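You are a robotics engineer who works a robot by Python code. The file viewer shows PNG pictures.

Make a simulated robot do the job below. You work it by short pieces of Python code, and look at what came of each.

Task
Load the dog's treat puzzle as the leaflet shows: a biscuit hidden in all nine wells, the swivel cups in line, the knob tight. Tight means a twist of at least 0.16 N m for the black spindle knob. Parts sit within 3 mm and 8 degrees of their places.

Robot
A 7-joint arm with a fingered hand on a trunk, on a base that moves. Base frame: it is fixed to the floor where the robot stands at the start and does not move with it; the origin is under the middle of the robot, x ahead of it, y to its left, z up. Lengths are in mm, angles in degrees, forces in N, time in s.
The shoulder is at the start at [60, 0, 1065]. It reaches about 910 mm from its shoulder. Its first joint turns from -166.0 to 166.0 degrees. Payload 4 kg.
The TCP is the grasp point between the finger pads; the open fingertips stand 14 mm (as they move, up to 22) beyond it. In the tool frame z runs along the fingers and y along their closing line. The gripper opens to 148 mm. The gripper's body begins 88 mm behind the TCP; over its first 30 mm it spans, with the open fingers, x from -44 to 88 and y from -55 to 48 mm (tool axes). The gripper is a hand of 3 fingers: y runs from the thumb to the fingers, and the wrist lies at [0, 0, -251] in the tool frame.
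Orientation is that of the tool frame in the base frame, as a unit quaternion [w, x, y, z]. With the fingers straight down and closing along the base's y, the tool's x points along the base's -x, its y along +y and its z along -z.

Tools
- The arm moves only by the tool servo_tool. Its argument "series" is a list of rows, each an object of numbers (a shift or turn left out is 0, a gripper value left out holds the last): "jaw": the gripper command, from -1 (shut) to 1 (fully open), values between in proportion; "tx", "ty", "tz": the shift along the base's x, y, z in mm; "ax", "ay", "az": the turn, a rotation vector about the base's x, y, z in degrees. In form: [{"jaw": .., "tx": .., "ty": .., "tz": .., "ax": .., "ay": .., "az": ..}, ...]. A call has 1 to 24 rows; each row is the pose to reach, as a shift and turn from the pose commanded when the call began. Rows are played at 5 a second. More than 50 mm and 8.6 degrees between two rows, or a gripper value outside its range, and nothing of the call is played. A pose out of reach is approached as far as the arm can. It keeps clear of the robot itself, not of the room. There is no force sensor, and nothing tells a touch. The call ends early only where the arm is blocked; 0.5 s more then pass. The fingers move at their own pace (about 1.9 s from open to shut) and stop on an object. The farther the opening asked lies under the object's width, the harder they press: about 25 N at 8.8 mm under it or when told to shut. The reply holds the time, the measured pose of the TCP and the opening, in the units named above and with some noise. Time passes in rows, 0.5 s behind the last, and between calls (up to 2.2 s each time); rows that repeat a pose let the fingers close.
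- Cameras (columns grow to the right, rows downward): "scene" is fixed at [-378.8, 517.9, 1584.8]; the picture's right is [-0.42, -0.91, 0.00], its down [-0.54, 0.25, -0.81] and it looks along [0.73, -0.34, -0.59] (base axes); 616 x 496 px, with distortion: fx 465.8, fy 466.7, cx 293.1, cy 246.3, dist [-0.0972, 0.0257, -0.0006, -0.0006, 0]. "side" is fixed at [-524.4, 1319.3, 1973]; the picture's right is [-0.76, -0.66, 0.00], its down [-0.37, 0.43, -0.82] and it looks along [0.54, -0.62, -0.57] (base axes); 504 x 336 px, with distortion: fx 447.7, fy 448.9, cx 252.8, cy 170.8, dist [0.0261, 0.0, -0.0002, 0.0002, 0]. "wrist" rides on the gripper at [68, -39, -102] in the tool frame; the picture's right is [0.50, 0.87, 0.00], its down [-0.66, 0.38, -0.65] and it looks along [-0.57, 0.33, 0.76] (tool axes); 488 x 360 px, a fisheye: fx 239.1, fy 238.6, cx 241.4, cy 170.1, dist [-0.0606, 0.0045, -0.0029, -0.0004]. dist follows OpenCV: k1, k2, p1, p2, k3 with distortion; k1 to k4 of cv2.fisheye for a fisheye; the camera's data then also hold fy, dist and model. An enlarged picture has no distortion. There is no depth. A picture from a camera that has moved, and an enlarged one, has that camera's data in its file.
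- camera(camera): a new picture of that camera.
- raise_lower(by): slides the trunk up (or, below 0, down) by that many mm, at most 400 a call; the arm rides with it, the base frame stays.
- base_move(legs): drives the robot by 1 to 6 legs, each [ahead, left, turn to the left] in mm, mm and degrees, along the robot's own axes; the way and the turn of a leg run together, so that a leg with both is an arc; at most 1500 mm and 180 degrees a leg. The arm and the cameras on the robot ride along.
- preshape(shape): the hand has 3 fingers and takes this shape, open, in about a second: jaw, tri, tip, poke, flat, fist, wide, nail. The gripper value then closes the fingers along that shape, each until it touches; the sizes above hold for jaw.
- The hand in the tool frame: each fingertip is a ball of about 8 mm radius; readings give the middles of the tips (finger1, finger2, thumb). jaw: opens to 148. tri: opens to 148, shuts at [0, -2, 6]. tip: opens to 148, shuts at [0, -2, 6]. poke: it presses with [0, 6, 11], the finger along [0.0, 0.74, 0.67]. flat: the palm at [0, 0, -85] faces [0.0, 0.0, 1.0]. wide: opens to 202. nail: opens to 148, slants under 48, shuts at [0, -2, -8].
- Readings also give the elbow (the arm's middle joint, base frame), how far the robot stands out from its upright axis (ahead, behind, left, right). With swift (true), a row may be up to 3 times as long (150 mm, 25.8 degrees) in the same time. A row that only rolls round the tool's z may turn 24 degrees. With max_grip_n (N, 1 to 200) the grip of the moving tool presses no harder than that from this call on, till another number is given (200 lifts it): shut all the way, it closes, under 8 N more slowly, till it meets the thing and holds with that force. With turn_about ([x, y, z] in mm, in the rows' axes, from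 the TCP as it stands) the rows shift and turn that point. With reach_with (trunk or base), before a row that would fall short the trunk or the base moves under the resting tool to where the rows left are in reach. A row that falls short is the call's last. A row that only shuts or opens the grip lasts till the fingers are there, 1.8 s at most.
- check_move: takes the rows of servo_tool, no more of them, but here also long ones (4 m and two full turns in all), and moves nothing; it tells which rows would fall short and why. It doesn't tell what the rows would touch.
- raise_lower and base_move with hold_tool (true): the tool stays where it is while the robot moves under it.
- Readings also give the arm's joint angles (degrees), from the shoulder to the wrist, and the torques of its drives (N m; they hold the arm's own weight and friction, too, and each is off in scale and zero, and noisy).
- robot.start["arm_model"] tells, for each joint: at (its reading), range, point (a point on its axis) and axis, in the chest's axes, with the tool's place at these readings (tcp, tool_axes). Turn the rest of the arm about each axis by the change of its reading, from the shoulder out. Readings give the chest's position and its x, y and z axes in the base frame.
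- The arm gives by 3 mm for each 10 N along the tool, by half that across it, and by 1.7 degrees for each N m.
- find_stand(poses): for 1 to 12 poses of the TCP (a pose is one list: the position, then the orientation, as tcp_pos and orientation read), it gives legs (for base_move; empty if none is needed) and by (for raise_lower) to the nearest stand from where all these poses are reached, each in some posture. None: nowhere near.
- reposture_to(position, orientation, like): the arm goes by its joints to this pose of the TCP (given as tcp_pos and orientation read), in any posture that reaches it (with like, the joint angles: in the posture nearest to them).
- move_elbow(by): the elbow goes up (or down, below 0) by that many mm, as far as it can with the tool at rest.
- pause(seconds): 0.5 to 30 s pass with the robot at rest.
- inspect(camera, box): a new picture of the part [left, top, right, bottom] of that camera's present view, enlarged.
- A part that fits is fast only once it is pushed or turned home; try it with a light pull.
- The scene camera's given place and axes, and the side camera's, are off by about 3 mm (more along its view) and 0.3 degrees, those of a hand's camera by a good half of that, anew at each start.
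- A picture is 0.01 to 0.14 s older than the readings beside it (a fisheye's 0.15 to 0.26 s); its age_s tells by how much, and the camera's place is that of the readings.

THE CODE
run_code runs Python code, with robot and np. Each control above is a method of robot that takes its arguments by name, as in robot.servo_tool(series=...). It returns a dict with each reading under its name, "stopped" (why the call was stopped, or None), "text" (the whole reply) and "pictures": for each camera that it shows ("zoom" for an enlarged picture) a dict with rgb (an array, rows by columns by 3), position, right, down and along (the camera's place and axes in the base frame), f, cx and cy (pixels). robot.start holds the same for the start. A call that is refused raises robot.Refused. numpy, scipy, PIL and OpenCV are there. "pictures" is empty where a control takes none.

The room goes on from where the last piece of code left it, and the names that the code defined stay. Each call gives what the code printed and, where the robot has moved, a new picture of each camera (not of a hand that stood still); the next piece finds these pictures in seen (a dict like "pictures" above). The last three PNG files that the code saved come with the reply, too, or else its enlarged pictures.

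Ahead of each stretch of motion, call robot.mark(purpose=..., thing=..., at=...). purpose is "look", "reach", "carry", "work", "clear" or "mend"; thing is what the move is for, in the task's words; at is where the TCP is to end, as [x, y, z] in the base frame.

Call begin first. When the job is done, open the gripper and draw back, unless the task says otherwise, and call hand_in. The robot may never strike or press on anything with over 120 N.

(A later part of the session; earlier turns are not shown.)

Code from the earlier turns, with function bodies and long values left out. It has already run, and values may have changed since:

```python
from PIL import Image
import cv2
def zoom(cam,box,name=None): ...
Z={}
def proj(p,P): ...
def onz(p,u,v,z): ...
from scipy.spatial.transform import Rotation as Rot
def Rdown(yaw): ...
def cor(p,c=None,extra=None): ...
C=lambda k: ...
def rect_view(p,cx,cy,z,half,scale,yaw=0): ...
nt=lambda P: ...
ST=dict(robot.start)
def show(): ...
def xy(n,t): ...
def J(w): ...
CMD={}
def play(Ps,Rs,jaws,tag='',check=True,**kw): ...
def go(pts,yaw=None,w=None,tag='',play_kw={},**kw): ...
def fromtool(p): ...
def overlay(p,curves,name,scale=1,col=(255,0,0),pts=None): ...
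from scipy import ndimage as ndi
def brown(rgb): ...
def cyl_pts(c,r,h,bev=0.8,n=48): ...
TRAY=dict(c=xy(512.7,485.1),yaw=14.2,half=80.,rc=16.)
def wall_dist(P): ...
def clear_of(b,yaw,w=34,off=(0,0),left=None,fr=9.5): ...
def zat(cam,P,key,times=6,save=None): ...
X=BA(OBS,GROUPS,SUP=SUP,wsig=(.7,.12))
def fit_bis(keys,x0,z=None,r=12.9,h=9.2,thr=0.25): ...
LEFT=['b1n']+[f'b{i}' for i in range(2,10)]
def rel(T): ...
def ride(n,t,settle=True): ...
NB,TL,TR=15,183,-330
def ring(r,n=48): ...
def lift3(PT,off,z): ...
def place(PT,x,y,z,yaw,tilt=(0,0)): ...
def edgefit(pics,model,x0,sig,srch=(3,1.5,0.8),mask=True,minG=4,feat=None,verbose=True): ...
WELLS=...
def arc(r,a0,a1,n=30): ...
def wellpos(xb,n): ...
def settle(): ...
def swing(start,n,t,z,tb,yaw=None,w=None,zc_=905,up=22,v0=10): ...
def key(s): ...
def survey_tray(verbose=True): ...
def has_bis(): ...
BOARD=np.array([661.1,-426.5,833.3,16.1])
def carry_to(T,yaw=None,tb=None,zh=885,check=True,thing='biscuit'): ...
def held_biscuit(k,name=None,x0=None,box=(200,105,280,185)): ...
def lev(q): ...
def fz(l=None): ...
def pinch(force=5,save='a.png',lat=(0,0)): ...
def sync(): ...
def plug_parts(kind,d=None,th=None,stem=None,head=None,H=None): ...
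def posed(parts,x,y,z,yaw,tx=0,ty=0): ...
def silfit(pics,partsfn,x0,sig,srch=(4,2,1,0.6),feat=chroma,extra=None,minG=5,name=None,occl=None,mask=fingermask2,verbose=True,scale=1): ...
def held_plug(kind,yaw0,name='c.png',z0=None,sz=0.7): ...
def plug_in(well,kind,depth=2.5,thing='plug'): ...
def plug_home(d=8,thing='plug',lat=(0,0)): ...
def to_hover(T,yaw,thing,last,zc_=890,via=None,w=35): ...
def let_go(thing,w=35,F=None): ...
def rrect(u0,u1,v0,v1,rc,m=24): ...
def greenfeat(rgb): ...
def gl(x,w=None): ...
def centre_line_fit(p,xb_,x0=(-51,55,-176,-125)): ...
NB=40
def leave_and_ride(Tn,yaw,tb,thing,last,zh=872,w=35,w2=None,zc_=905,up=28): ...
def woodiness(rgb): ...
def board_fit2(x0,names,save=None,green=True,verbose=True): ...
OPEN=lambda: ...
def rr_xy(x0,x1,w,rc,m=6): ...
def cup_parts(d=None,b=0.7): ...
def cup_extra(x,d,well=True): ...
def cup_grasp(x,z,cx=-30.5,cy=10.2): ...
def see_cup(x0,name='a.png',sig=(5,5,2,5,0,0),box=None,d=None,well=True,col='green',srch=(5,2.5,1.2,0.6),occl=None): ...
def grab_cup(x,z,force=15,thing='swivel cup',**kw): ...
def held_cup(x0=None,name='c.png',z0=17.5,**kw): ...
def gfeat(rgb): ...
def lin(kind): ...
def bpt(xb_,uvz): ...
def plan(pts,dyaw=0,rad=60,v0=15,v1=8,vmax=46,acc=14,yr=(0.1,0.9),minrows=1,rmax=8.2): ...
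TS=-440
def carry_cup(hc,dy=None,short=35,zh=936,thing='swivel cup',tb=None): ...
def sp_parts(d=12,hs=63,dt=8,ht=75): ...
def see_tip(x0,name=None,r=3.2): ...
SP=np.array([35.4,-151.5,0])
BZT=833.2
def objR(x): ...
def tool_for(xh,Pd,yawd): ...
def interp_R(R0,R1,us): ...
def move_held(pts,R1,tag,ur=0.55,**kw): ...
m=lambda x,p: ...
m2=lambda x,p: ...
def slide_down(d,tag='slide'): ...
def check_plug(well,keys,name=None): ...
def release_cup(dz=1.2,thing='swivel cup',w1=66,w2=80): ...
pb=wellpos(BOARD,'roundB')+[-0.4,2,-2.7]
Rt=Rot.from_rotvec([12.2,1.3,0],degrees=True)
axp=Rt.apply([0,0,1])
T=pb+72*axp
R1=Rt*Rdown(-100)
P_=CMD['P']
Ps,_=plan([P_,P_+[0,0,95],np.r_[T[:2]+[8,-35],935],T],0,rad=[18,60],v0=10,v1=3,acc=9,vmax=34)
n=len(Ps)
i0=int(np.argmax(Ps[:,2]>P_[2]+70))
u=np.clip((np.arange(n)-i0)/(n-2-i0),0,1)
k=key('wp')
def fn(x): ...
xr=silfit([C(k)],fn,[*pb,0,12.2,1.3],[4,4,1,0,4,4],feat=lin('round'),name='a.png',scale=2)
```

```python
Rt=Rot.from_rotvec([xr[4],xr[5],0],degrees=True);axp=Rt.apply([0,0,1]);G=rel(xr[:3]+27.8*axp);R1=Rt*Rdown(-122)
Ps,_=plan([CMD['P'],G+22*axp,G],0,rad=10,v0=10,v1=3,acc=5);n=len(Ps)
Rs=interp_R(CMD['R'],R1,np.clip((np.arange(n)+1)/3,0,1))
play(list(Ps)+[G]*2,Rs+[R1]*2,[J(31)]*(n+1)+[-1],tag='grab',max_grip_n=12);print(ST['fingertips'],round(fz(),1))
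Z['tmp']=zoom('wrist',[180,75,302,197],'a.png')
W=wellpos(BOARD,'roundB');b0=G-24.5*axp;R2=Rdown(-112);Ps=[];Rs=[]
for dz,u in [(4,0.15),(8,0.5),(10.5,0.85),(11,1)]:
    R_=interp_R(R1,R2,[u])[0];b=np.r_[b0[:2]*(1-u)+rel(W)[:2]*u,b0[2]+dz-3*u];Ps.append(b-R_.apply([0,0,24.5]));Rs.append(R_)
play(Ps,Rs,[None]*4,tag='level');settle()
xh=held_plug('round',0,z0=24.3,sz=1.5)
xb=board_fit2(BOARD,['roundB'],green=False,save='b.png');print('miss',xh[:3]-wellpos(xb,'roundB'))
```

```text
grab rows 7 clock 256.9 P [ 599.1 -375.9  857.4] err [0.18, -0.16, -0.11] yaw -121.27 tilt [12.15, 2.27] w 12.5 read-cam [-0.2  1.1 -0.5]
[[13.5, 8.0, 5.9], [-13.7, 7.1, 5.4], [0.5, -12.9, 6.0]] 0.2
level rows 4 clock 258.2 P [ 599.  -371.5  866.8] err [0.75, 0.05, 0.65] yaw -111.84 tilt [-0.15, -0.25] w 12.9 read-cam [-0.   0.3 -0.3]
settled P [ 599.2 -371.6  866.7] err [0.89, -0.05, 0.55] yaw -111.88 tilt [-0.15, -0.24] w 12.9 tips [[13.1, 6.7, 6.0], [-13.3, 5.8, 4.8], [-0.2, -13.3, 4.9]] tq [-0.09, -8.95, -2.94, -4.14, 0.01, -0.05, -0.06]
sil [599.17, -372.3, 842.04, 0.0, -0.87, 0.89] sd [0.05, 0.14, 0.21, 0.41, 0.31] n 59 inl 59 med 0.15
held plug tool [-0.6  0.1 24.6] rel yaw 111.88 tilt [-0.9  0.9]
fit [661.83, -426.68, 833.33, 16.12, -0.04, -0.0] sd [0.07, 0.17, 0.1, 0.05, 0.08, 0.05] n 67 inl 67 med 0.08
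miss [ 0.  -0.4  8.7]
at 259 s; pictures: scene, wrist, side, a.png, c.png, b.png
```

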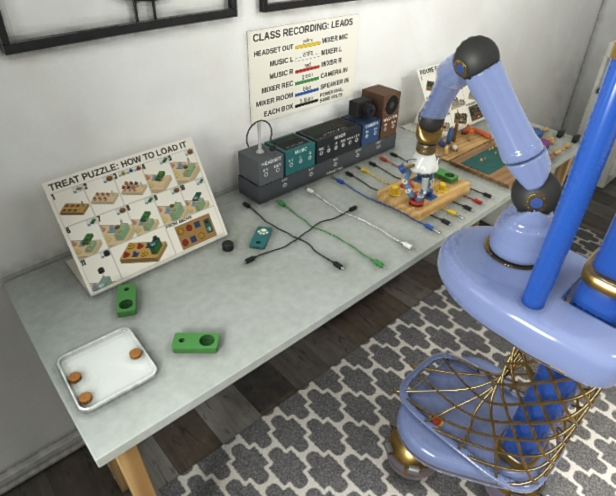

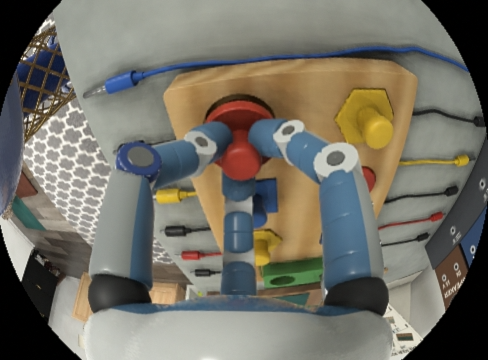

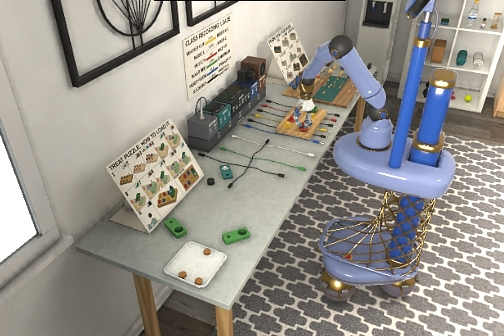

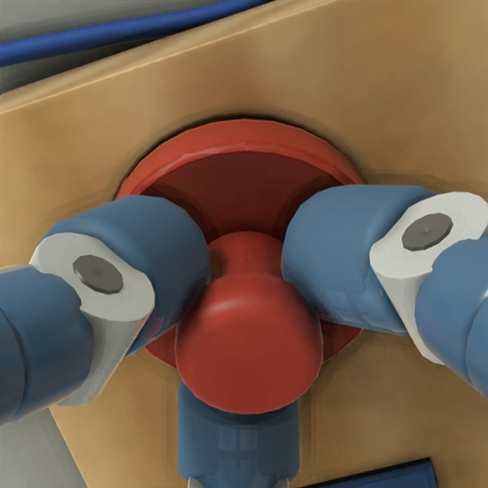

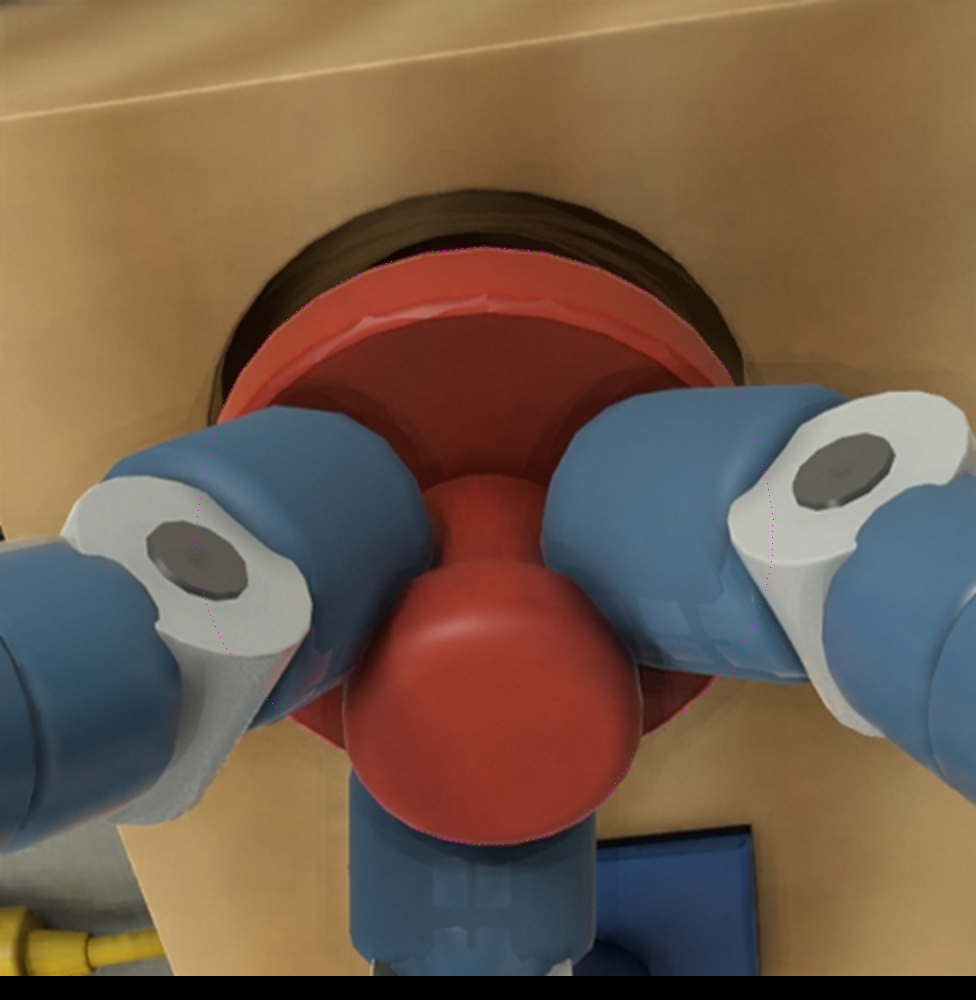

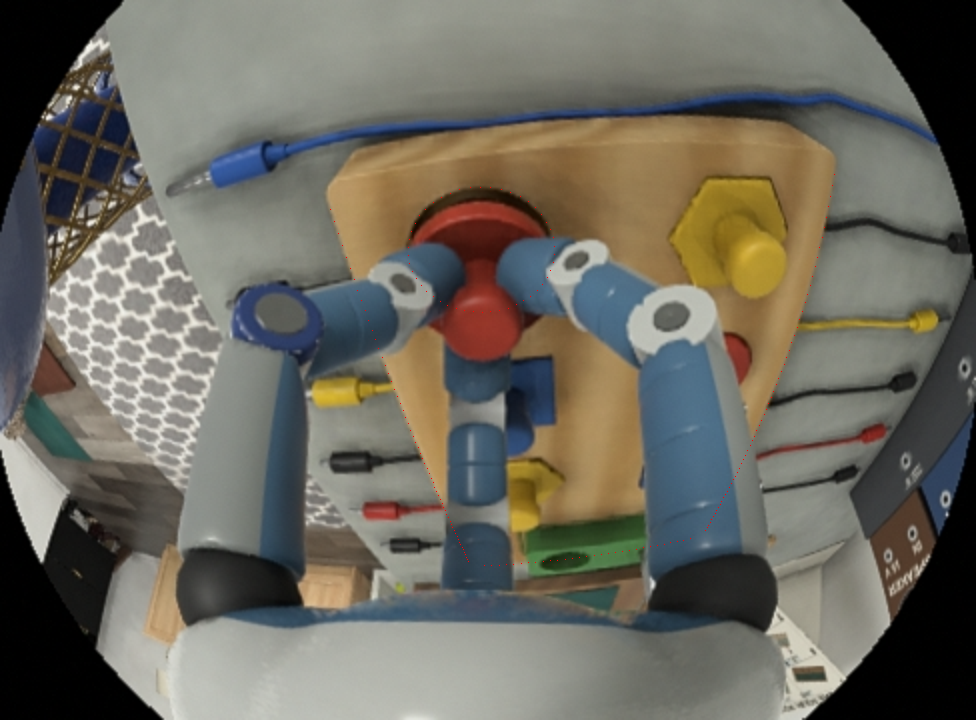

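```python
F=plug_in('roundB','round',thing='red round plug')
assert F<3
plug_home(6.3,'red round plug')
robot.mark(purpose='clear',thing='red round plug',at=[float(a) for a in CMD['P']])
play(*let_go('red round plug'),tag='release');print(ST['fingertips'],round(fz(),1))
Z['tmp']=zoom('wrist',[180,75,302,197],'b.png');zat('scene',wellpos(BOARD,'sqB')+[20,20,0],'sS',6,'a.png');
```

```text
plug in rows 3 clock 259.6 P [ 598.2 -372.1  854.9] err [-0.02, -0.87, -0.0] yaw -111.96 tilt [-0.17, -0.3] w 13.0 read-cam [ 0.2  0.6 -0.5]
F -0.8
home rows 3 clock 260.5 P [ 599.3 -369.6  851.3] err [1.01, 1.61, 2.74] yaw -111.98 tilt [-0.06, -0.22] w 13.1 read-cam [-0.9 -1.3 -0.5]
F 5.4 tips [[13.1, 6.7, 6.0], [-13.3, 5.8, 4.8], [-0.2, -13.3, 4.9]]
release rows 3 clock 261.6 P [ 599.2 -369.5  851. ] err [0.94, 1.72, 0.94] yaw -111.96 tilt [-0.12, -0.16] w 35.7 read-cam [-0.8 -1.2 -0.3]
[[21.0, 11.2, 5.0], [-21.9, 12.0, 5.5], [0.9, -26.0, 5.4]] 1.2
at 262 s; pictures: scene, wrist, side, b.png, a.png
```

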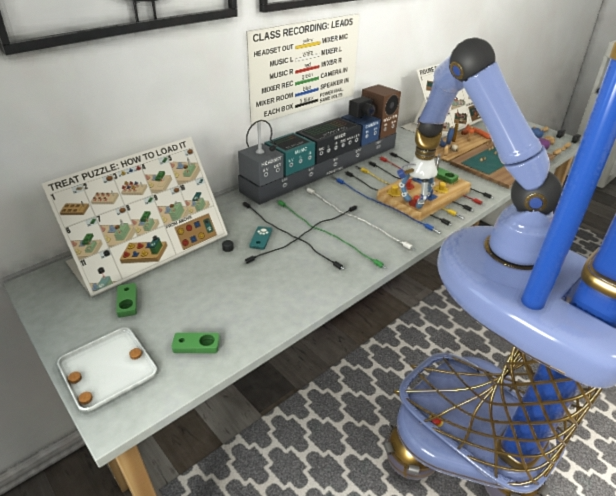

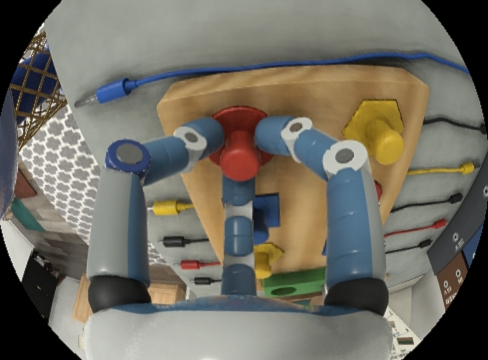

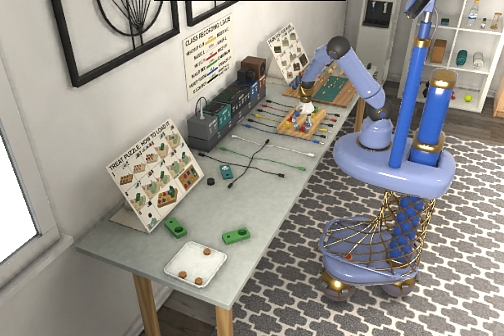

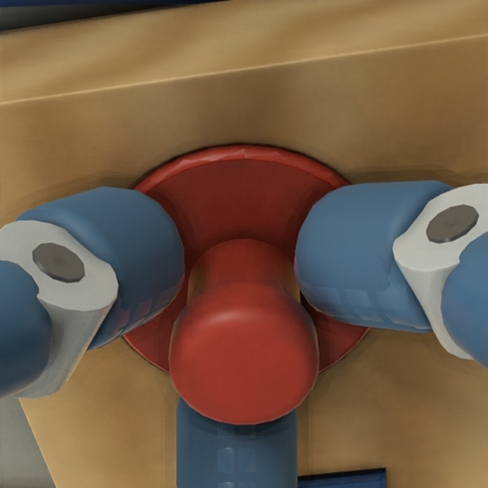

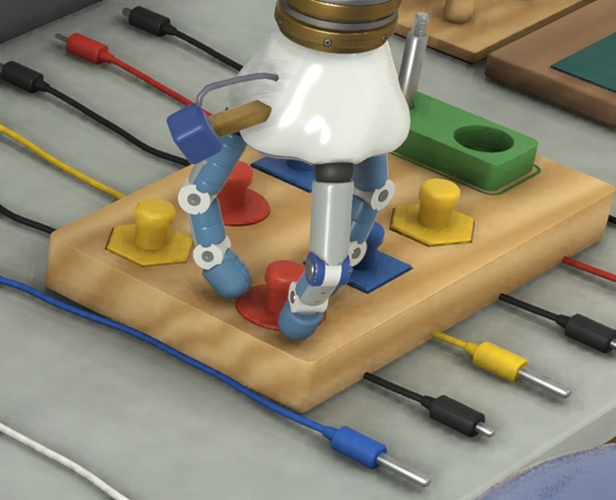

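```python
import inspect
print(TRAY,[ (b,X[b],nt(X[b]),wall_dist(X[b])-13) for b in LEFT])
wn=np.radians(TRAY['yaw']+90);wdir=np.array([np.cos(wn),np.sin(wn)])
Tn=X['b8'][:2]-8.5*wdir;yaw=TRAY['yaw']+90-210;print(Tn,yaw,clear_of('b8',yaw,36,-8.5*wdir))
tn=nt(Tn);S=swing(None or (CMD['P'],CMD['R']),tn[0],tn[1],875,TL,yaw=yaw,w=None,up=40,zc_=912,v0=8)
print(np.round([np.r_[nt(p),p[2]] for p in S[0]],0))
```

```text
{'c': array([353.8, 610.7]), 'yaw': 14.2, 'half': 80.0, 'rc': 16.0} [('b2', array([364.3, 546. , 813.2]), array([504.4, 420. ]), np.float64(1.636677499210066)), ('b8', array([349.7, 676.2, 813.2]), array([527.3, 549. ]), np.float64(2.5224556211265536)), ('b9', array([287.6, 660.4, 813.2]), array([463.3, 551.5]), np.float64(2.6134662094551544))]
[351.8 668. ] -105.8 (np.float64(1.5224556211265252), np.float64(19.29364270260821), np.float64(1.9619250064100235))
[[ 468. -526.  858.]
 [ 468. -526.  879.]
 [ 466. -504.  905.]
 [ 463. -460.  913.]
 [ 460. -416.  913.]
 [ 459. -371.  913.]
 [ 463. -326.  911.]
 [ 470. -282.  906.]
 [ 479. -239.  901.]
 [ 490. -196.  895.]
 [ 503. -153.  888.]
 [ 515. -117.  881.]
 [ 522.  -93.  877.]
 [ 526.  -82.  875.]]
at 262 s; pictures: none, as the robot has not moved
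```

```python
S=(S[0],S[1],[J(36) if i>=4 else None for i in range(len(S[0]))])
robot.mark(purpose='clear',thing='plug',at=[float(a) for a in S[0][-1]])
play(*S,tag='rise+swing')
robot.mark(purpose='reach',thing='biscuit',at=[float(Tn[0]),float(Tn[1]),875.])
ride(NB,TL)
Wp=wellpos(np.array(BOARD),'roundB')
zat('scene',Wp,'sS',6,'a.png');zat('side',Wp,'dS',6)
check_plug('roundB',['sS','dS'],'b.png')
M,zt=survey_tray();print(M,zt,ST['P'])
Z['tray1']=zoom('wrist',[90,20,390,240],'c.png')
```

```text
rise+swing rows 14 clock 264.9 P [526.7  70.3 872.9] err [-0.83, -0.42, -2.05] yaw -106.13 tilt [-0.31, -0.11] w 37.7 read-cam [0.6 2.  1.5]
base n,t,h [ 40.6 177.1] 16.0 clock 269.5
after ride P [354.8 662.  879.3] nt [528.2 534. ] err [-4.25, 3.62, 4.3] yaw -106.12 cmd -106.40 tilt [-0.2, -0.1] read-cam [ 0.4 -0.   1.3] w 37.7
roundB offset [ 1.4 -1.  -8.3] yaw 0.0 tilt [ 0.1 -0.8]
b8 [-2.6  3.7  8.3] 3.65
b9 [-1.8  0.8  2.5] 0.4
{'b9': array([285.6, 660.8, 814.7])} 814.6734022141203 [354.8 662.  879.3]
at 270 s; pictures: scene, wrist, side, a.png, c.png
```

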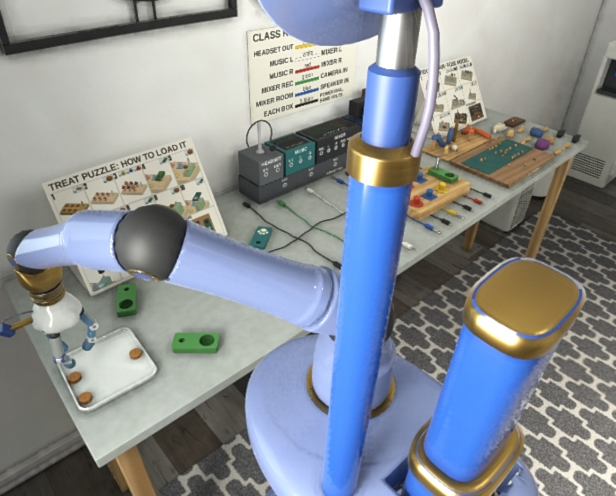

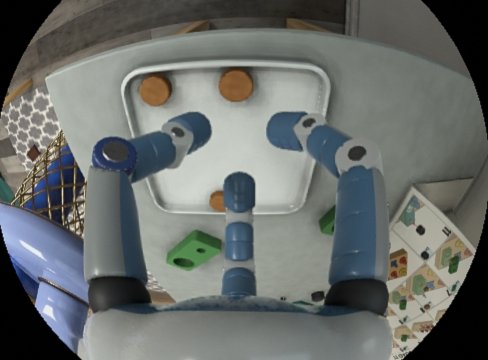

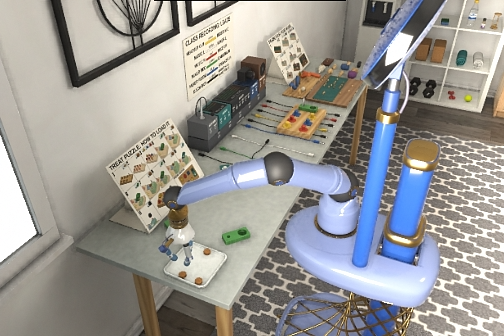

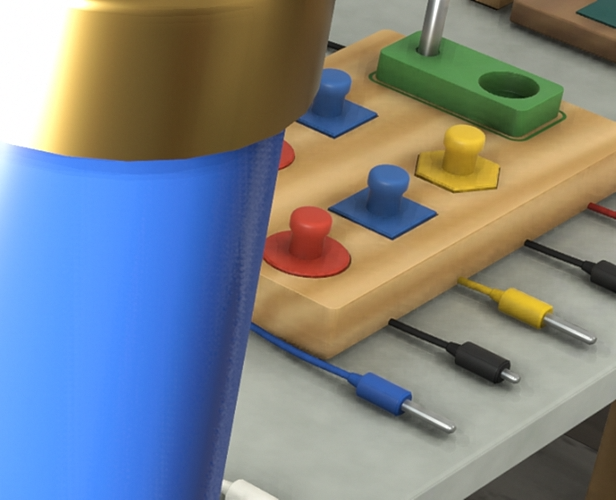

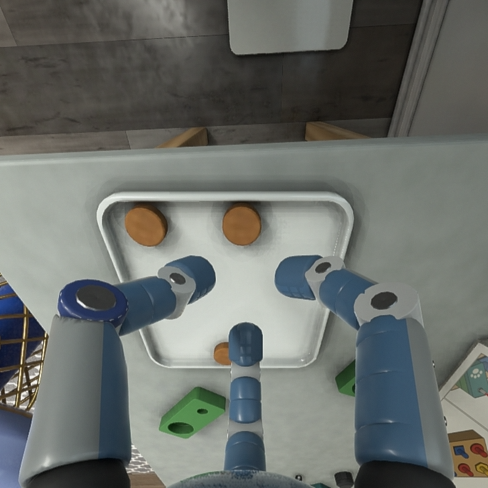

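```python
sync()
Z['t8']=zoom('wrist',[120,45,270,125],'a.png')
Z['t8b']=zoom('wrist',[200,50,272,118],'b.png')
Z['t9b']=zoom('wrist',[118,55,190,122])
c8,e8=fit_bis('t8b',X['b8'],813.2);c9,e9=fit_bis('t9b',X['b9'],813.2);print(c8,e8,c9,e9)
print(fit_bis('t8b',X['b8']),fit_bis('t9b',X['b9']))
p=C('t8b');overlay(p,[cyl_pts(c8,12.9,9.2)],'b.png',2)
im=rect_view(C('tray1'),320,660,813.2,70,6,yaw=TRAY['yaw']);Image.fromarray(im).save('c.png')
```

```text
[347.7 676.7 813.2] 9.074865799350109 [285.1 660.2 813.2] 1.4827310749369573
(array([347.2, 679.8, 821.2]), 5.702457593624321) (array([285.9, 661.3, 815.8]), 0.3949542499107245)
at 270 s; pictures: a.png, b.png, c.png
```

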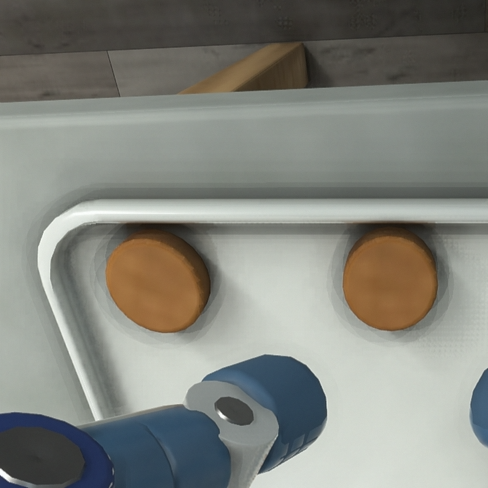

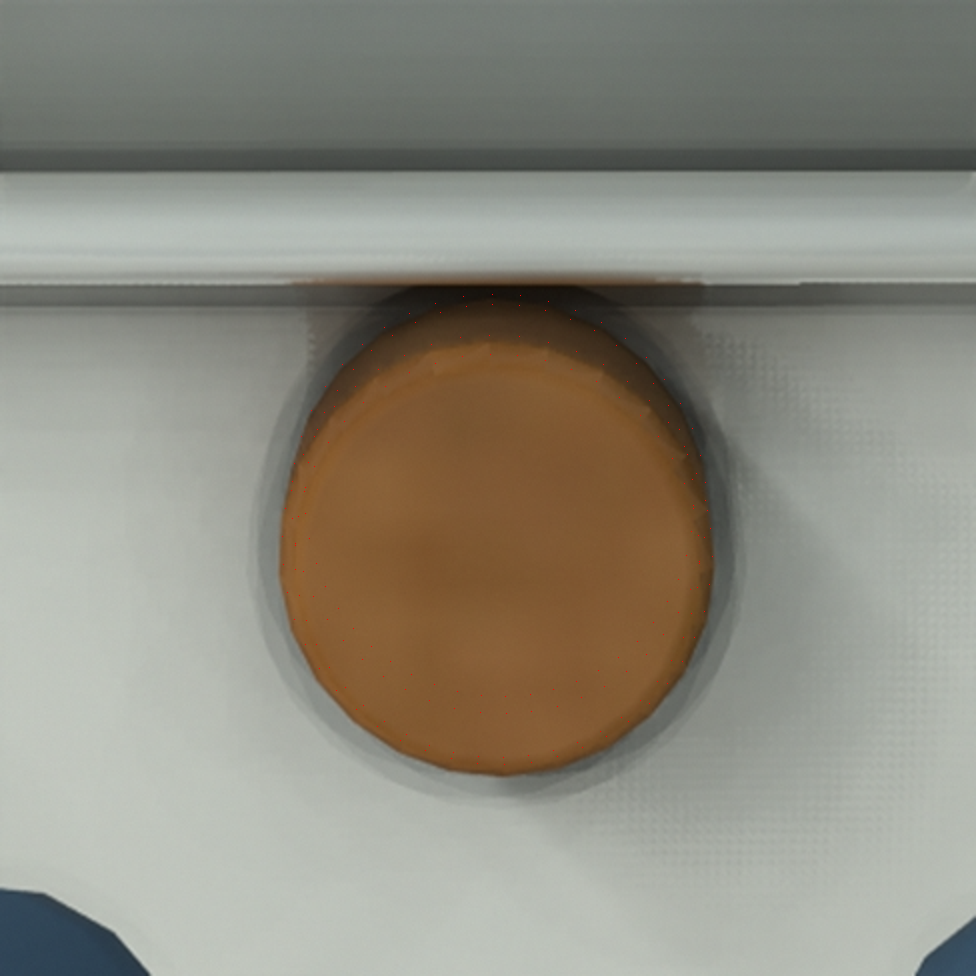

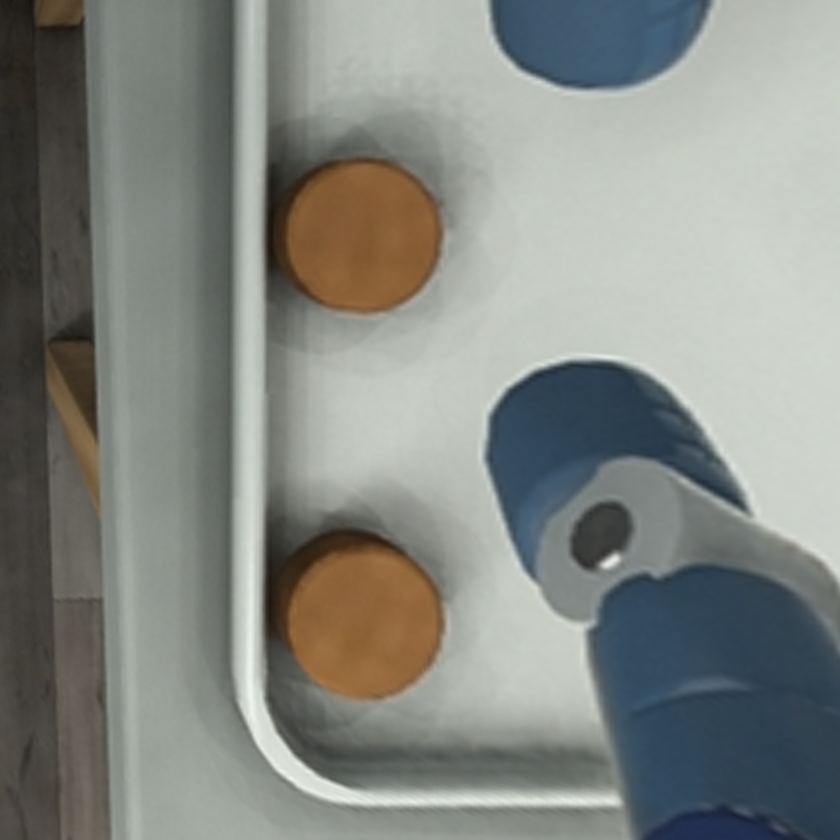

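```python
def bf(rgb):
    f=rgb.astype(np.float32)+1;return np.clip((f[...,0]-f[...,2])/(f[...,0]+f[...,2]),0.05,0.4)*300
def fit_top(k,x0,z=813.0,name=None,sz=0.0):
    p=C(k);d=p['position']-np.array(x0[:3]);a=np.degrees(np.arctan2(d[1],d[0]))
    mdl=lambda x,p: place(lift3(arc(12.8,a+80,a+280,60),(0,0),-0.7),x[0],x[1],x[2],0)
    x=edgefit([p],mdl,[x0[0],x0[1],z],[4,4,sz],srch=(3.5,1.8,0.8),minG=2,feat=bf,mask=None)
    if name: overlay(p,[mdl(x,p)[0]],name,1)
    return x
c8=fit_top('t8b',[347.7,675.5,813.2],name='a.png');c9=fit_top('t9b',[285.1,659.5,813.2],name='b.png')
print(fit_top('t8b',c8,sz=3),fit_top('t9b',c9,sz=3))
p=C('t8b')
for u in (10,120,380,478):
    col=p['rgb'][60:180,u].astype(float).mean(1);g=np.diff(cv2.GaussianBlur(col[:,None],(0,0),0.8)[:,0]);i=np.argmin(g[60:100])+60+60.5;o=np.argmax(g[:50])+60.5
    for z in (813,816,819):
        Pi=onz(p,u,i,z);Po=onz(p,u,o,z);print(u,i,o,z,'inner',round((Pi[:2]-c8[:2])@wdir,1),'outer',round((Po[:2]-c8[:2])@wdir,1),end=' | ')
    print()
print([k for k in X if 'tray' in k.lower() or k.startswith('t')],{k:np.round(X[k],1).tolist() for k in X if k.startswith('t')})
```

```text
fit [347.88, 675.77, 813.0] sd [0.05, 0.03] n 57 inl 47 med 0.52
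fit [284.88, 659.7, 813.0] sd [0.04, 0.05] n 54 inl 45 med 0.38
fit [347.57, 677.24, 816.14] sd [0.04, 0.18, 0.39] n 60 inl 60 med 0.19
fit [286.14, 661.57, 816.43] sd [0.15, 0.24, 0.42] n 59 inl 59 med 0.14
[347.6 677.2 816.1] [286.1 661.6 816.4]
10 141.5 85.5 813 inner 16.9 outer 22.7 | 10 141.5 85.5 816 inner 17.8 outer 23.5 | 10 141.5 85.5 819 inner 18.6 outer 24.2 | 
120 141.5 85.5 813 inner 16.8 outer 22.6 | 120 141.5 85.5 816 inner 17.7 outer 23.4 | 120 141.5 85.5 819 inner 18.6 outer 24.2 | 
380 141.5 85.5 813 inner 16.7 outer 22.5 | 380 141.5 85.5 816 inner 17.5 outer 23.2 | 380 141.5 85.5 819 inner 18.4 outer 24.0 | 
478 140.5 85.5 813 inner 16.7 outer 22.4 | 478 140.5 85.5 816 inner 17.6 outer 23.2 | 478 140.5 85.5 819 inner 18.5 outer 23.9 | 
[] {}
at 270 s; pictures: a.png, b.png
```

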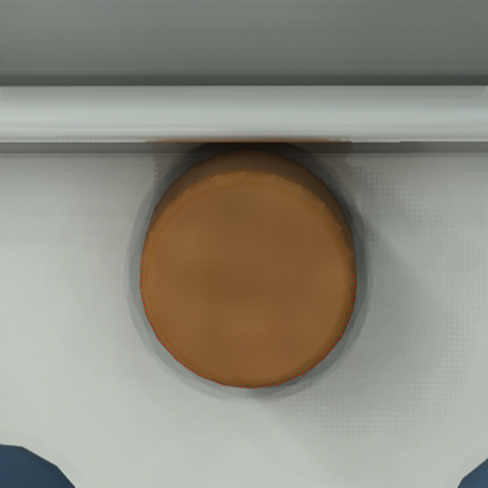

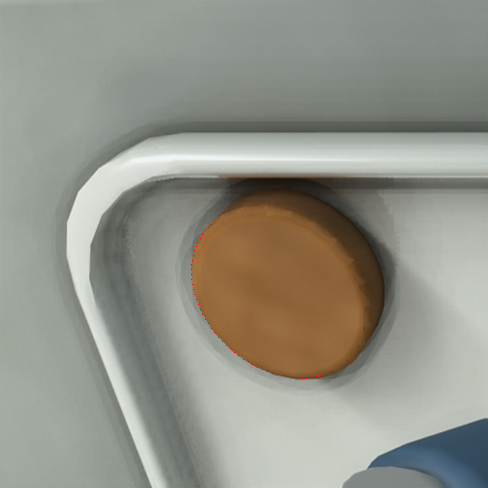

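```python
def fit_top(k,x0,z=813.0,name=None,sz=0.0,r=13.0):
    p=C(k);d=p['position']-np.array(x0[:3]);a=np.degrees(np.arctan2(d[1],d[0]))
    mdl=lambda x,p: place(lift3(arc(r,a+80,a+280,60),(0,0),-0.7),x[0],x[1],x[2],0)
    x=edgefit([p],mdl,[x0[0],x0[1],z],[4,4,sz],srch=(3.5,1.8,0.8),minG=2,feat=bf,mask=None)
    if name: overlay(p,[mdl(x,p)[0]],name,1)
    return x
c8=fit_top('t8b',c8,sz=0.15);c9=fit_top('t9b',c9,sz=0.15);print(ST['P'],CMD['P'],ST['tcp_pos'])
X['b9']=np.r_[c9[:2],813.2]
def descend_at(c,off,yaw=None,w=None,z=816.7):
    T=np.r_[rel(np.r_[c[:2]+off,0])[:2],z]
    robot.mark(purpose='reach',thing='biscuit',at=[float(a) for a in T])
    go([[T[0],T[1],T[2]+32],T],yaw=yaw,w=w,tag='down',rad=15,v0=12,v1=3,acc=6,yr=(0,0.6));print('F',round(fz(),1),'tips',ST['fingertips'])
    Z['tmp']=zoom('wrist',[165,75,315,205],'a.png')
descend_at(c8,-7.0*wdir,yaw=-105.8)
```

```text
fit [347.8, 676.05, 813.09] sd [0.03, 0.11, 0.22] n 60 inl 60 med 0.20
fit [285.1, 659.93, 813.09] sd [0.09, 0.14, 0.24] n 57 inl 57 med 0.19
[354.8 662.  879.3] [354.8 662.  880. ] [355.2, 662.0, 880.6]
down rows 6 clock 271.7 P [351.2 667.4 818.9] err [1.65, -1.81, 2.17] yaw -105.63 tilt [0.01, -0.25] w 36.6 read-cam [-0.8  2.2  0.4]
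F 6.4 tips [[22.2, 12.7, 6.4], [-22.2, 13.5, 6.0], [0.9, -26.0, 5.4]]
at 272 s; pictures: scene, wrist, side, a.png
```

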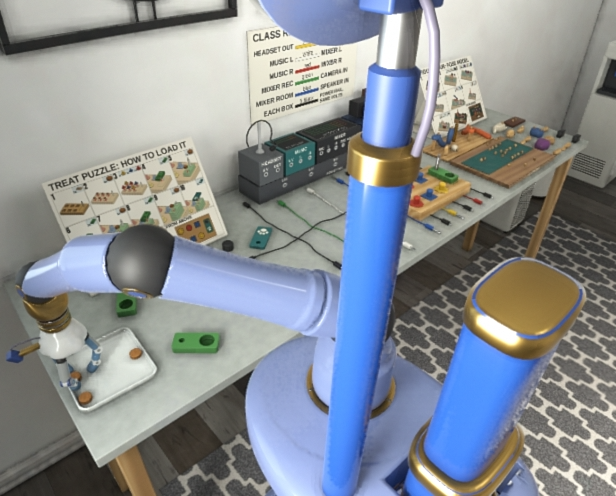

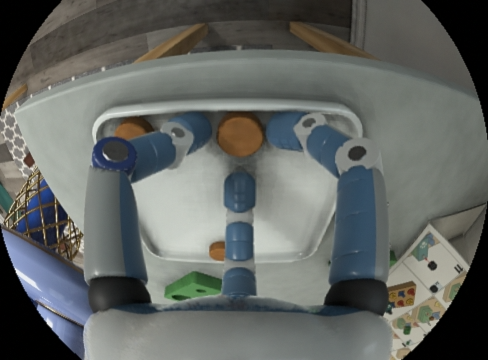

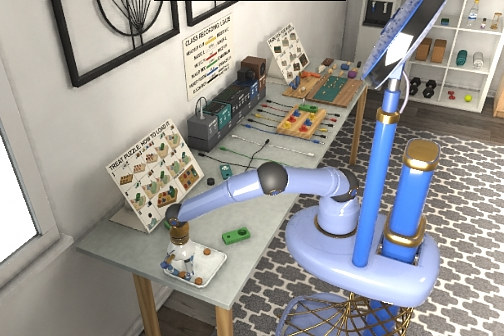

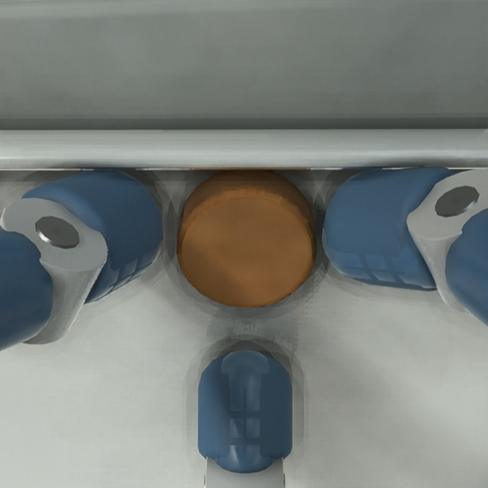

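```python
robot.mark(purpose='reach',thing='biscuit',at=[float(a) for a in CMD['P']])
pinch();print(has_bis())
```

```text
F 6.401822217407547 dz 0.5705466652222642
pinch rows 3 clock 272.8 P [351.  667.8 818.9] err [1.52, -1.44, 1.64] yaw -105.60 tilt [0.11, -0.16] w 24.6 read-cam [-0.6  2.1  0.5]
tips [[18.8, 10.9, 6.6], [-11.9, 7.3, 5.8], [0.2, -21.0, 6.3]] r [21.7 14.  21. ] F 7.1
brown 0.40 r [21.7 14.  21. ] tipz [6.6 5.8 6.3]
True
at 273 s; pictures: scene, wrist, side, a.png
```

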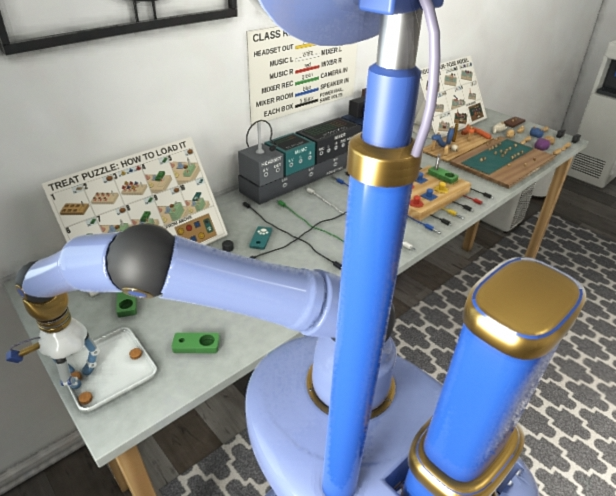

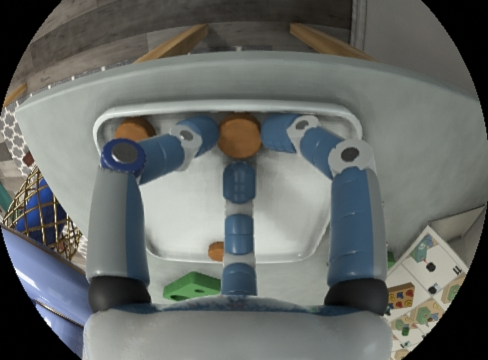

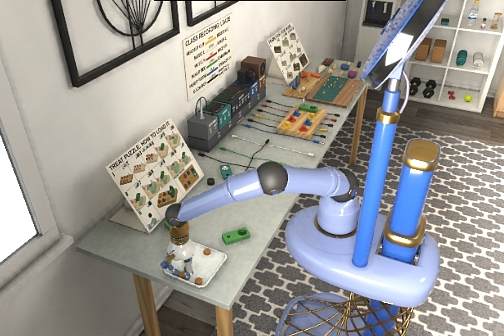

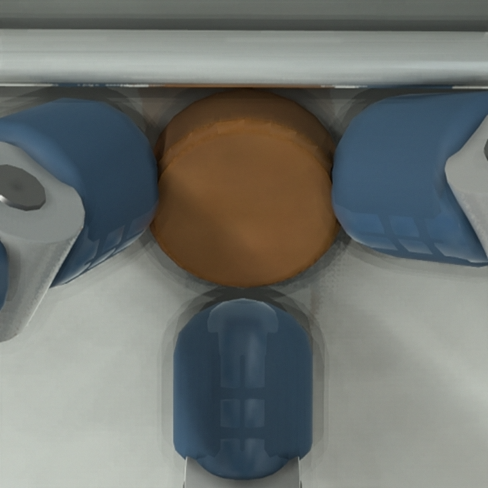

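```python
LEFT.remove('b8')
CW=bpt(BOARD,[SP[0]-55.9,SP[1],17.9]);print(CW,nt(CW))
carry_to(CW-np.r_[xy(12,0),0],yaw=-74,tb=TS,zh=900,check=True)
show()
off=held_biscuit(key('wh'),'a.png',x0=[-5,-3,4])
```

```text
[ 683.4 -577.7  851.2] [ 491.2 -748.1]
lift rows 5 clock 274.2 P [349.9 668.3 849.8] err [0.43, -1.0, -0.48] yaw -105.60 tilt [-0.04, -0.1] w 20.1 read-cam [0.7 0.7 0.4]
brown 0.03 r [18.9  6.7 20.3] tipz [3.9 4.2 5.9]
Traceback (most recent call last):
  File "code104", line 3, in <module>
    carry_to(CW-np.r_[xy(12,0),0],yaw=-74,tb=TS,zh=900,check=True)
    ~~~~~~~~^^^^^^^^^^^^^^^^^^^^^^^^^^^^^^^^^^^^^^^^^^^^^^^^^^^^^^
  File "code41", line 12, in carry_to
    play(*L,tag='lift');assert has_bis()
                               ~~~~~~~^^
AssertionError
at 274 s; pictures: scene, wrist, side
```

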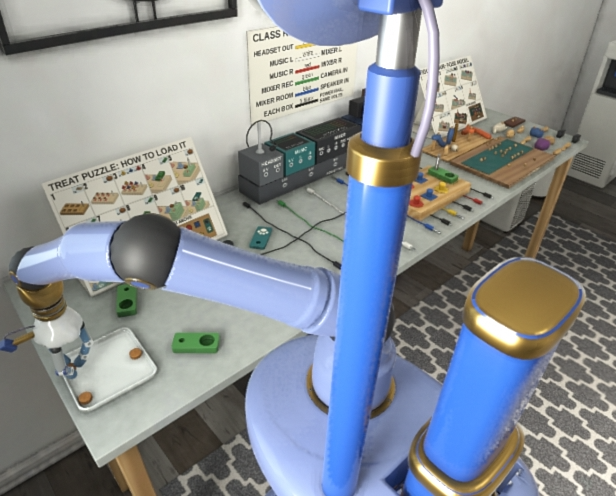

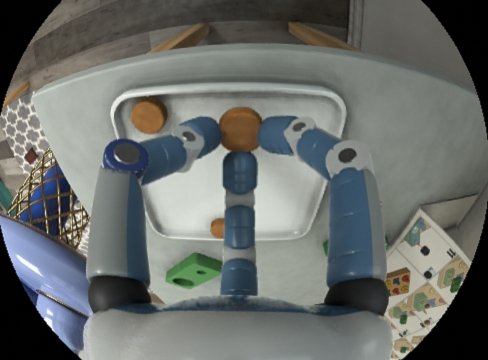

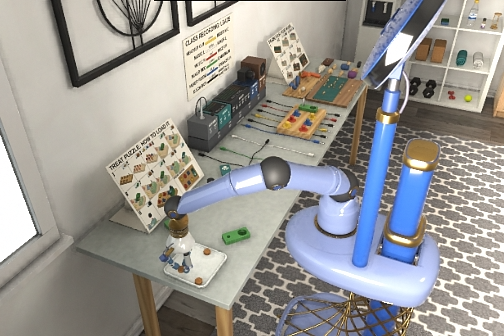

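```python
Z['h8']=zoom('wrist',[185,85,295,195],'a.png')
r=robot.camera(camera='wrist');print(r.get('fingertips'),r.get('gripper_width'))
zat('scene',ST['P'],'sH',6,'b.png');zat('side',ST['P'],'dH',6,'c.png')
off=held_biscuit(key('wh'),None,x0=[11,-7,4],box=(195,90,285,170))
```

```text
None None
fit [347.55, 679.3, 844.61, -0.18, 0.12] sd [0.07, 0.12, 0.26, 0.58, 0.5] n 34 inl 34 med 0.31
held (tool) [10.  -5.3  5.2] offset [-2.4 11.  -5.2]
at 274 s; pictures: a.png, b.png, c.png
```

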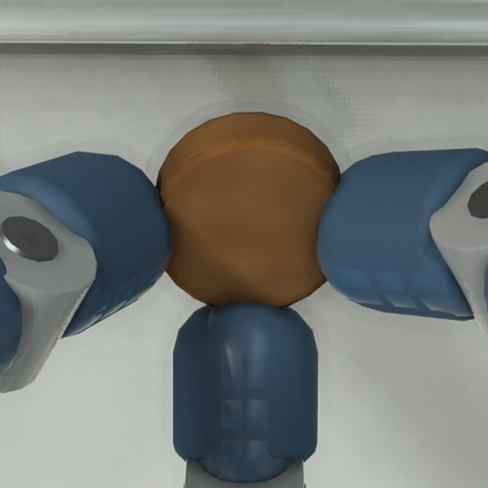

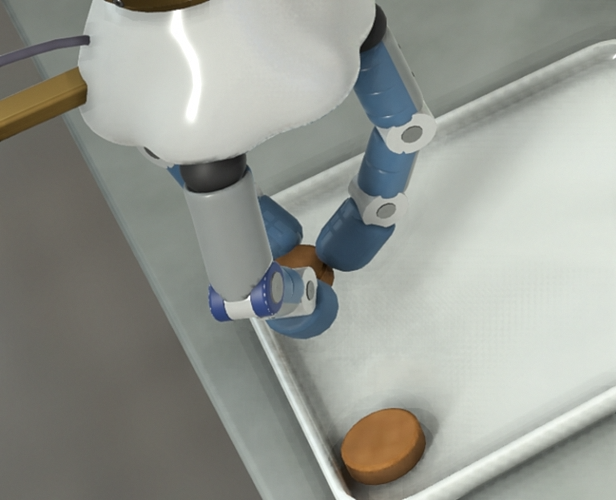

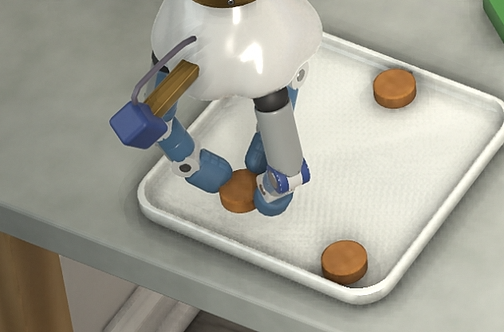

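```python
HB=np.array([10,-5.3,5.2])
def has_bis():
    p=cor(ST['wp']);u,v=proj(p,fromtool(HB));s=brown(p['rgb'][int(v)-5:int(v)+6,int(u)-5:int(u)+6]).mean();t=np.array(ST['fingertips']);r=np.hypot(t[:,0],t[:,1])
    print('brown %.2f'%s,'r',r,'tipz',t[:,2]);return s>0.3 and r.max()>17
T=CW-np.r_[xy(12,0),0]-Rdown(-74).apply(HB)*[1,1,0];tn=nt(T)
robot.mark(purpose='carry',thing='biscuit',at=[float(T[0]),float(T[1]),900.])
play(*swing((CMD['P'],CMD['R']),tn[0],tn[1],896,TS,yaw=-74,up=15,v0=10),tag='swing');assert has_bis()
ride(NB,TS);assert has_bis()
off=held_biscuit(key('wh'),'a.png',x0=HB,box=(195,90,285,170))
```

```text
swing rows 19 clock 278.5 P [506.3   2.1 895.9] err [1.19, -0.07, -0.07] yaw -73.73 tilt [0.06, -0.09] w 19.2 read-cam [-0.2  1.5 -0.2]
brown 0.44 r [18.9  7.2 19.1] tipz [3.9 5.5 6.1]
base n,t,h [  43.9 -444.8] 16.5 clock 282.5
after ride P [ 686.1 -593.3  899.7] nt [ 489.4 -763.7] err [-0.15, -5.24, 3.7] yaw -73.75 cmd -73.50 tilt [0.04, -0.04] read-cam [-0.5  0.5 -0.9] w 18.6
brown 0.46 r [18.9  7.2 19.1] tipz [3.9 5.5 6.1]
fit [678.23, -584.78, 894.39, -0.1, 0.12] sd [0.09, 0.1, 0.24, 0.5, 0.52] n 32 inl 30 med 0.49
held (tool) [10.4 -5.2  5.3] offset [-7.9  8.5 -5.3]
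at 283 s; pictures: scene, wrist, side, a.png
```

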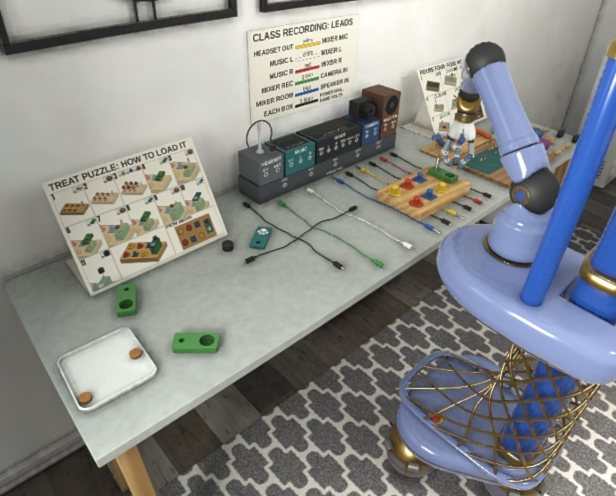

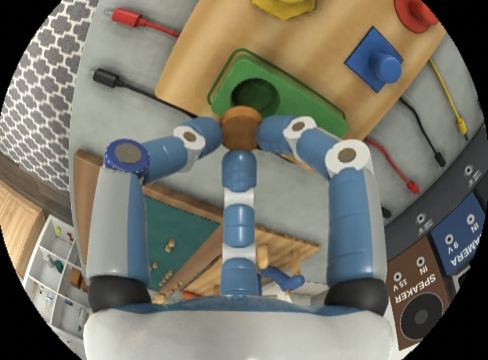

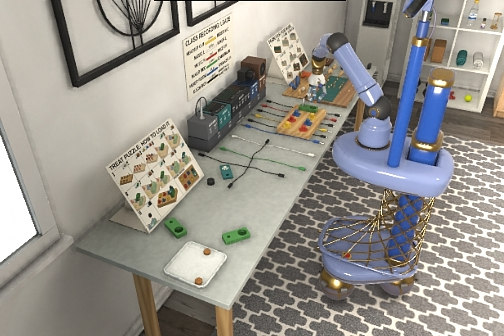

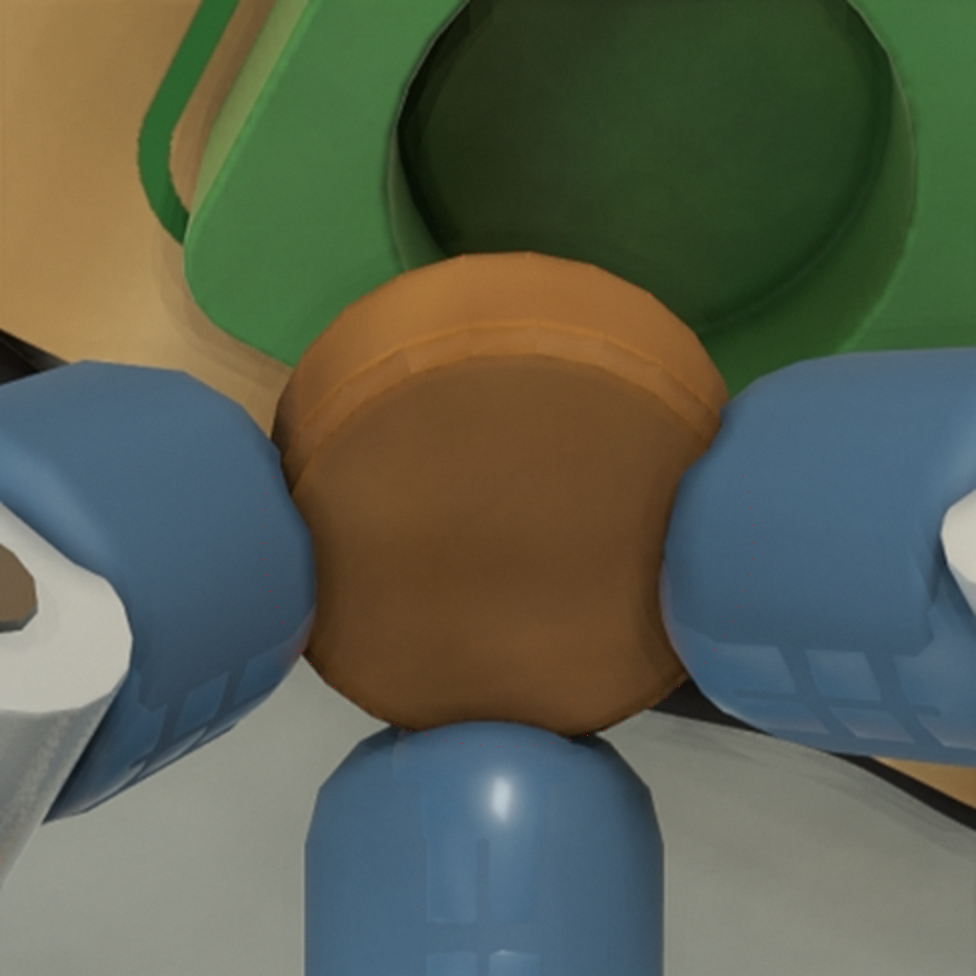

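```python
def bmask(p):
    rgb=p['rgb'];f=rgb.astype(float)+1
    notg=~((f[...,1]>f[...,0]*1.15)&(f[...,1]>f[...,2]*1.15))
    return ndi.binary_dilation(ndi.binary_opening(notg,iterations=2),iterations=5)
def see_well(c0,name='b.png'):
    k=key('ww');zat('wrist',c0,k,5);p=C(k)
    mdl=lambda x,p: place(lift3(ring(17.05,90),(0,0),0),x[0],x[1],x[2],0)
    x=edgefit([p],mdl,c0,[4,4,1.0],srch=(3,1.5,0.7),minG=3,mask=bmask)
    if name: overlay(p,[mdl(x,p)[0]],name,2,col=(255,0,255))
    return x
sync()
off=held_biscuit(key('wh'),None,x0=HB,box=(195,90,285,170))
cw=see_well(CW)
xc=see_cup([*bpt(BOARD,SP),16.1],name='c.png')
print(cw-CW,xc[:3]-bpt(BOARD,SP),Rot.from_euler('z',xc[3],degrees=True).apply([-55.9,0,17.9])+xc[:3])
```

```text
fit [678.21, -584.76, 894.45, -0.16, 0.03] sd [0.09, 0.09, 0.21, 0.53, 0.48] n 31 inl 30 med 0.42
held (tool) [10.4 -5.2  5.3] offset [-7.9  8.6 -5.3]
fit [684.5, -577.82, 851.28] sd [0.12, 0.07, 0.36] n 52 inl 43 med 0.42
sil [735.76, -561.16, 836.35, 16.17, 0.0, 0.0] sd [0.08, 0.07, 0.33, 0.08] n 91 inl 87 med 0.11
[ 1.1 -0.1  0.1] [-1.4  1.1  3. ] [ 682.1 -576.7  854.2]
at 283 s; pictures: b.png, c.png
```

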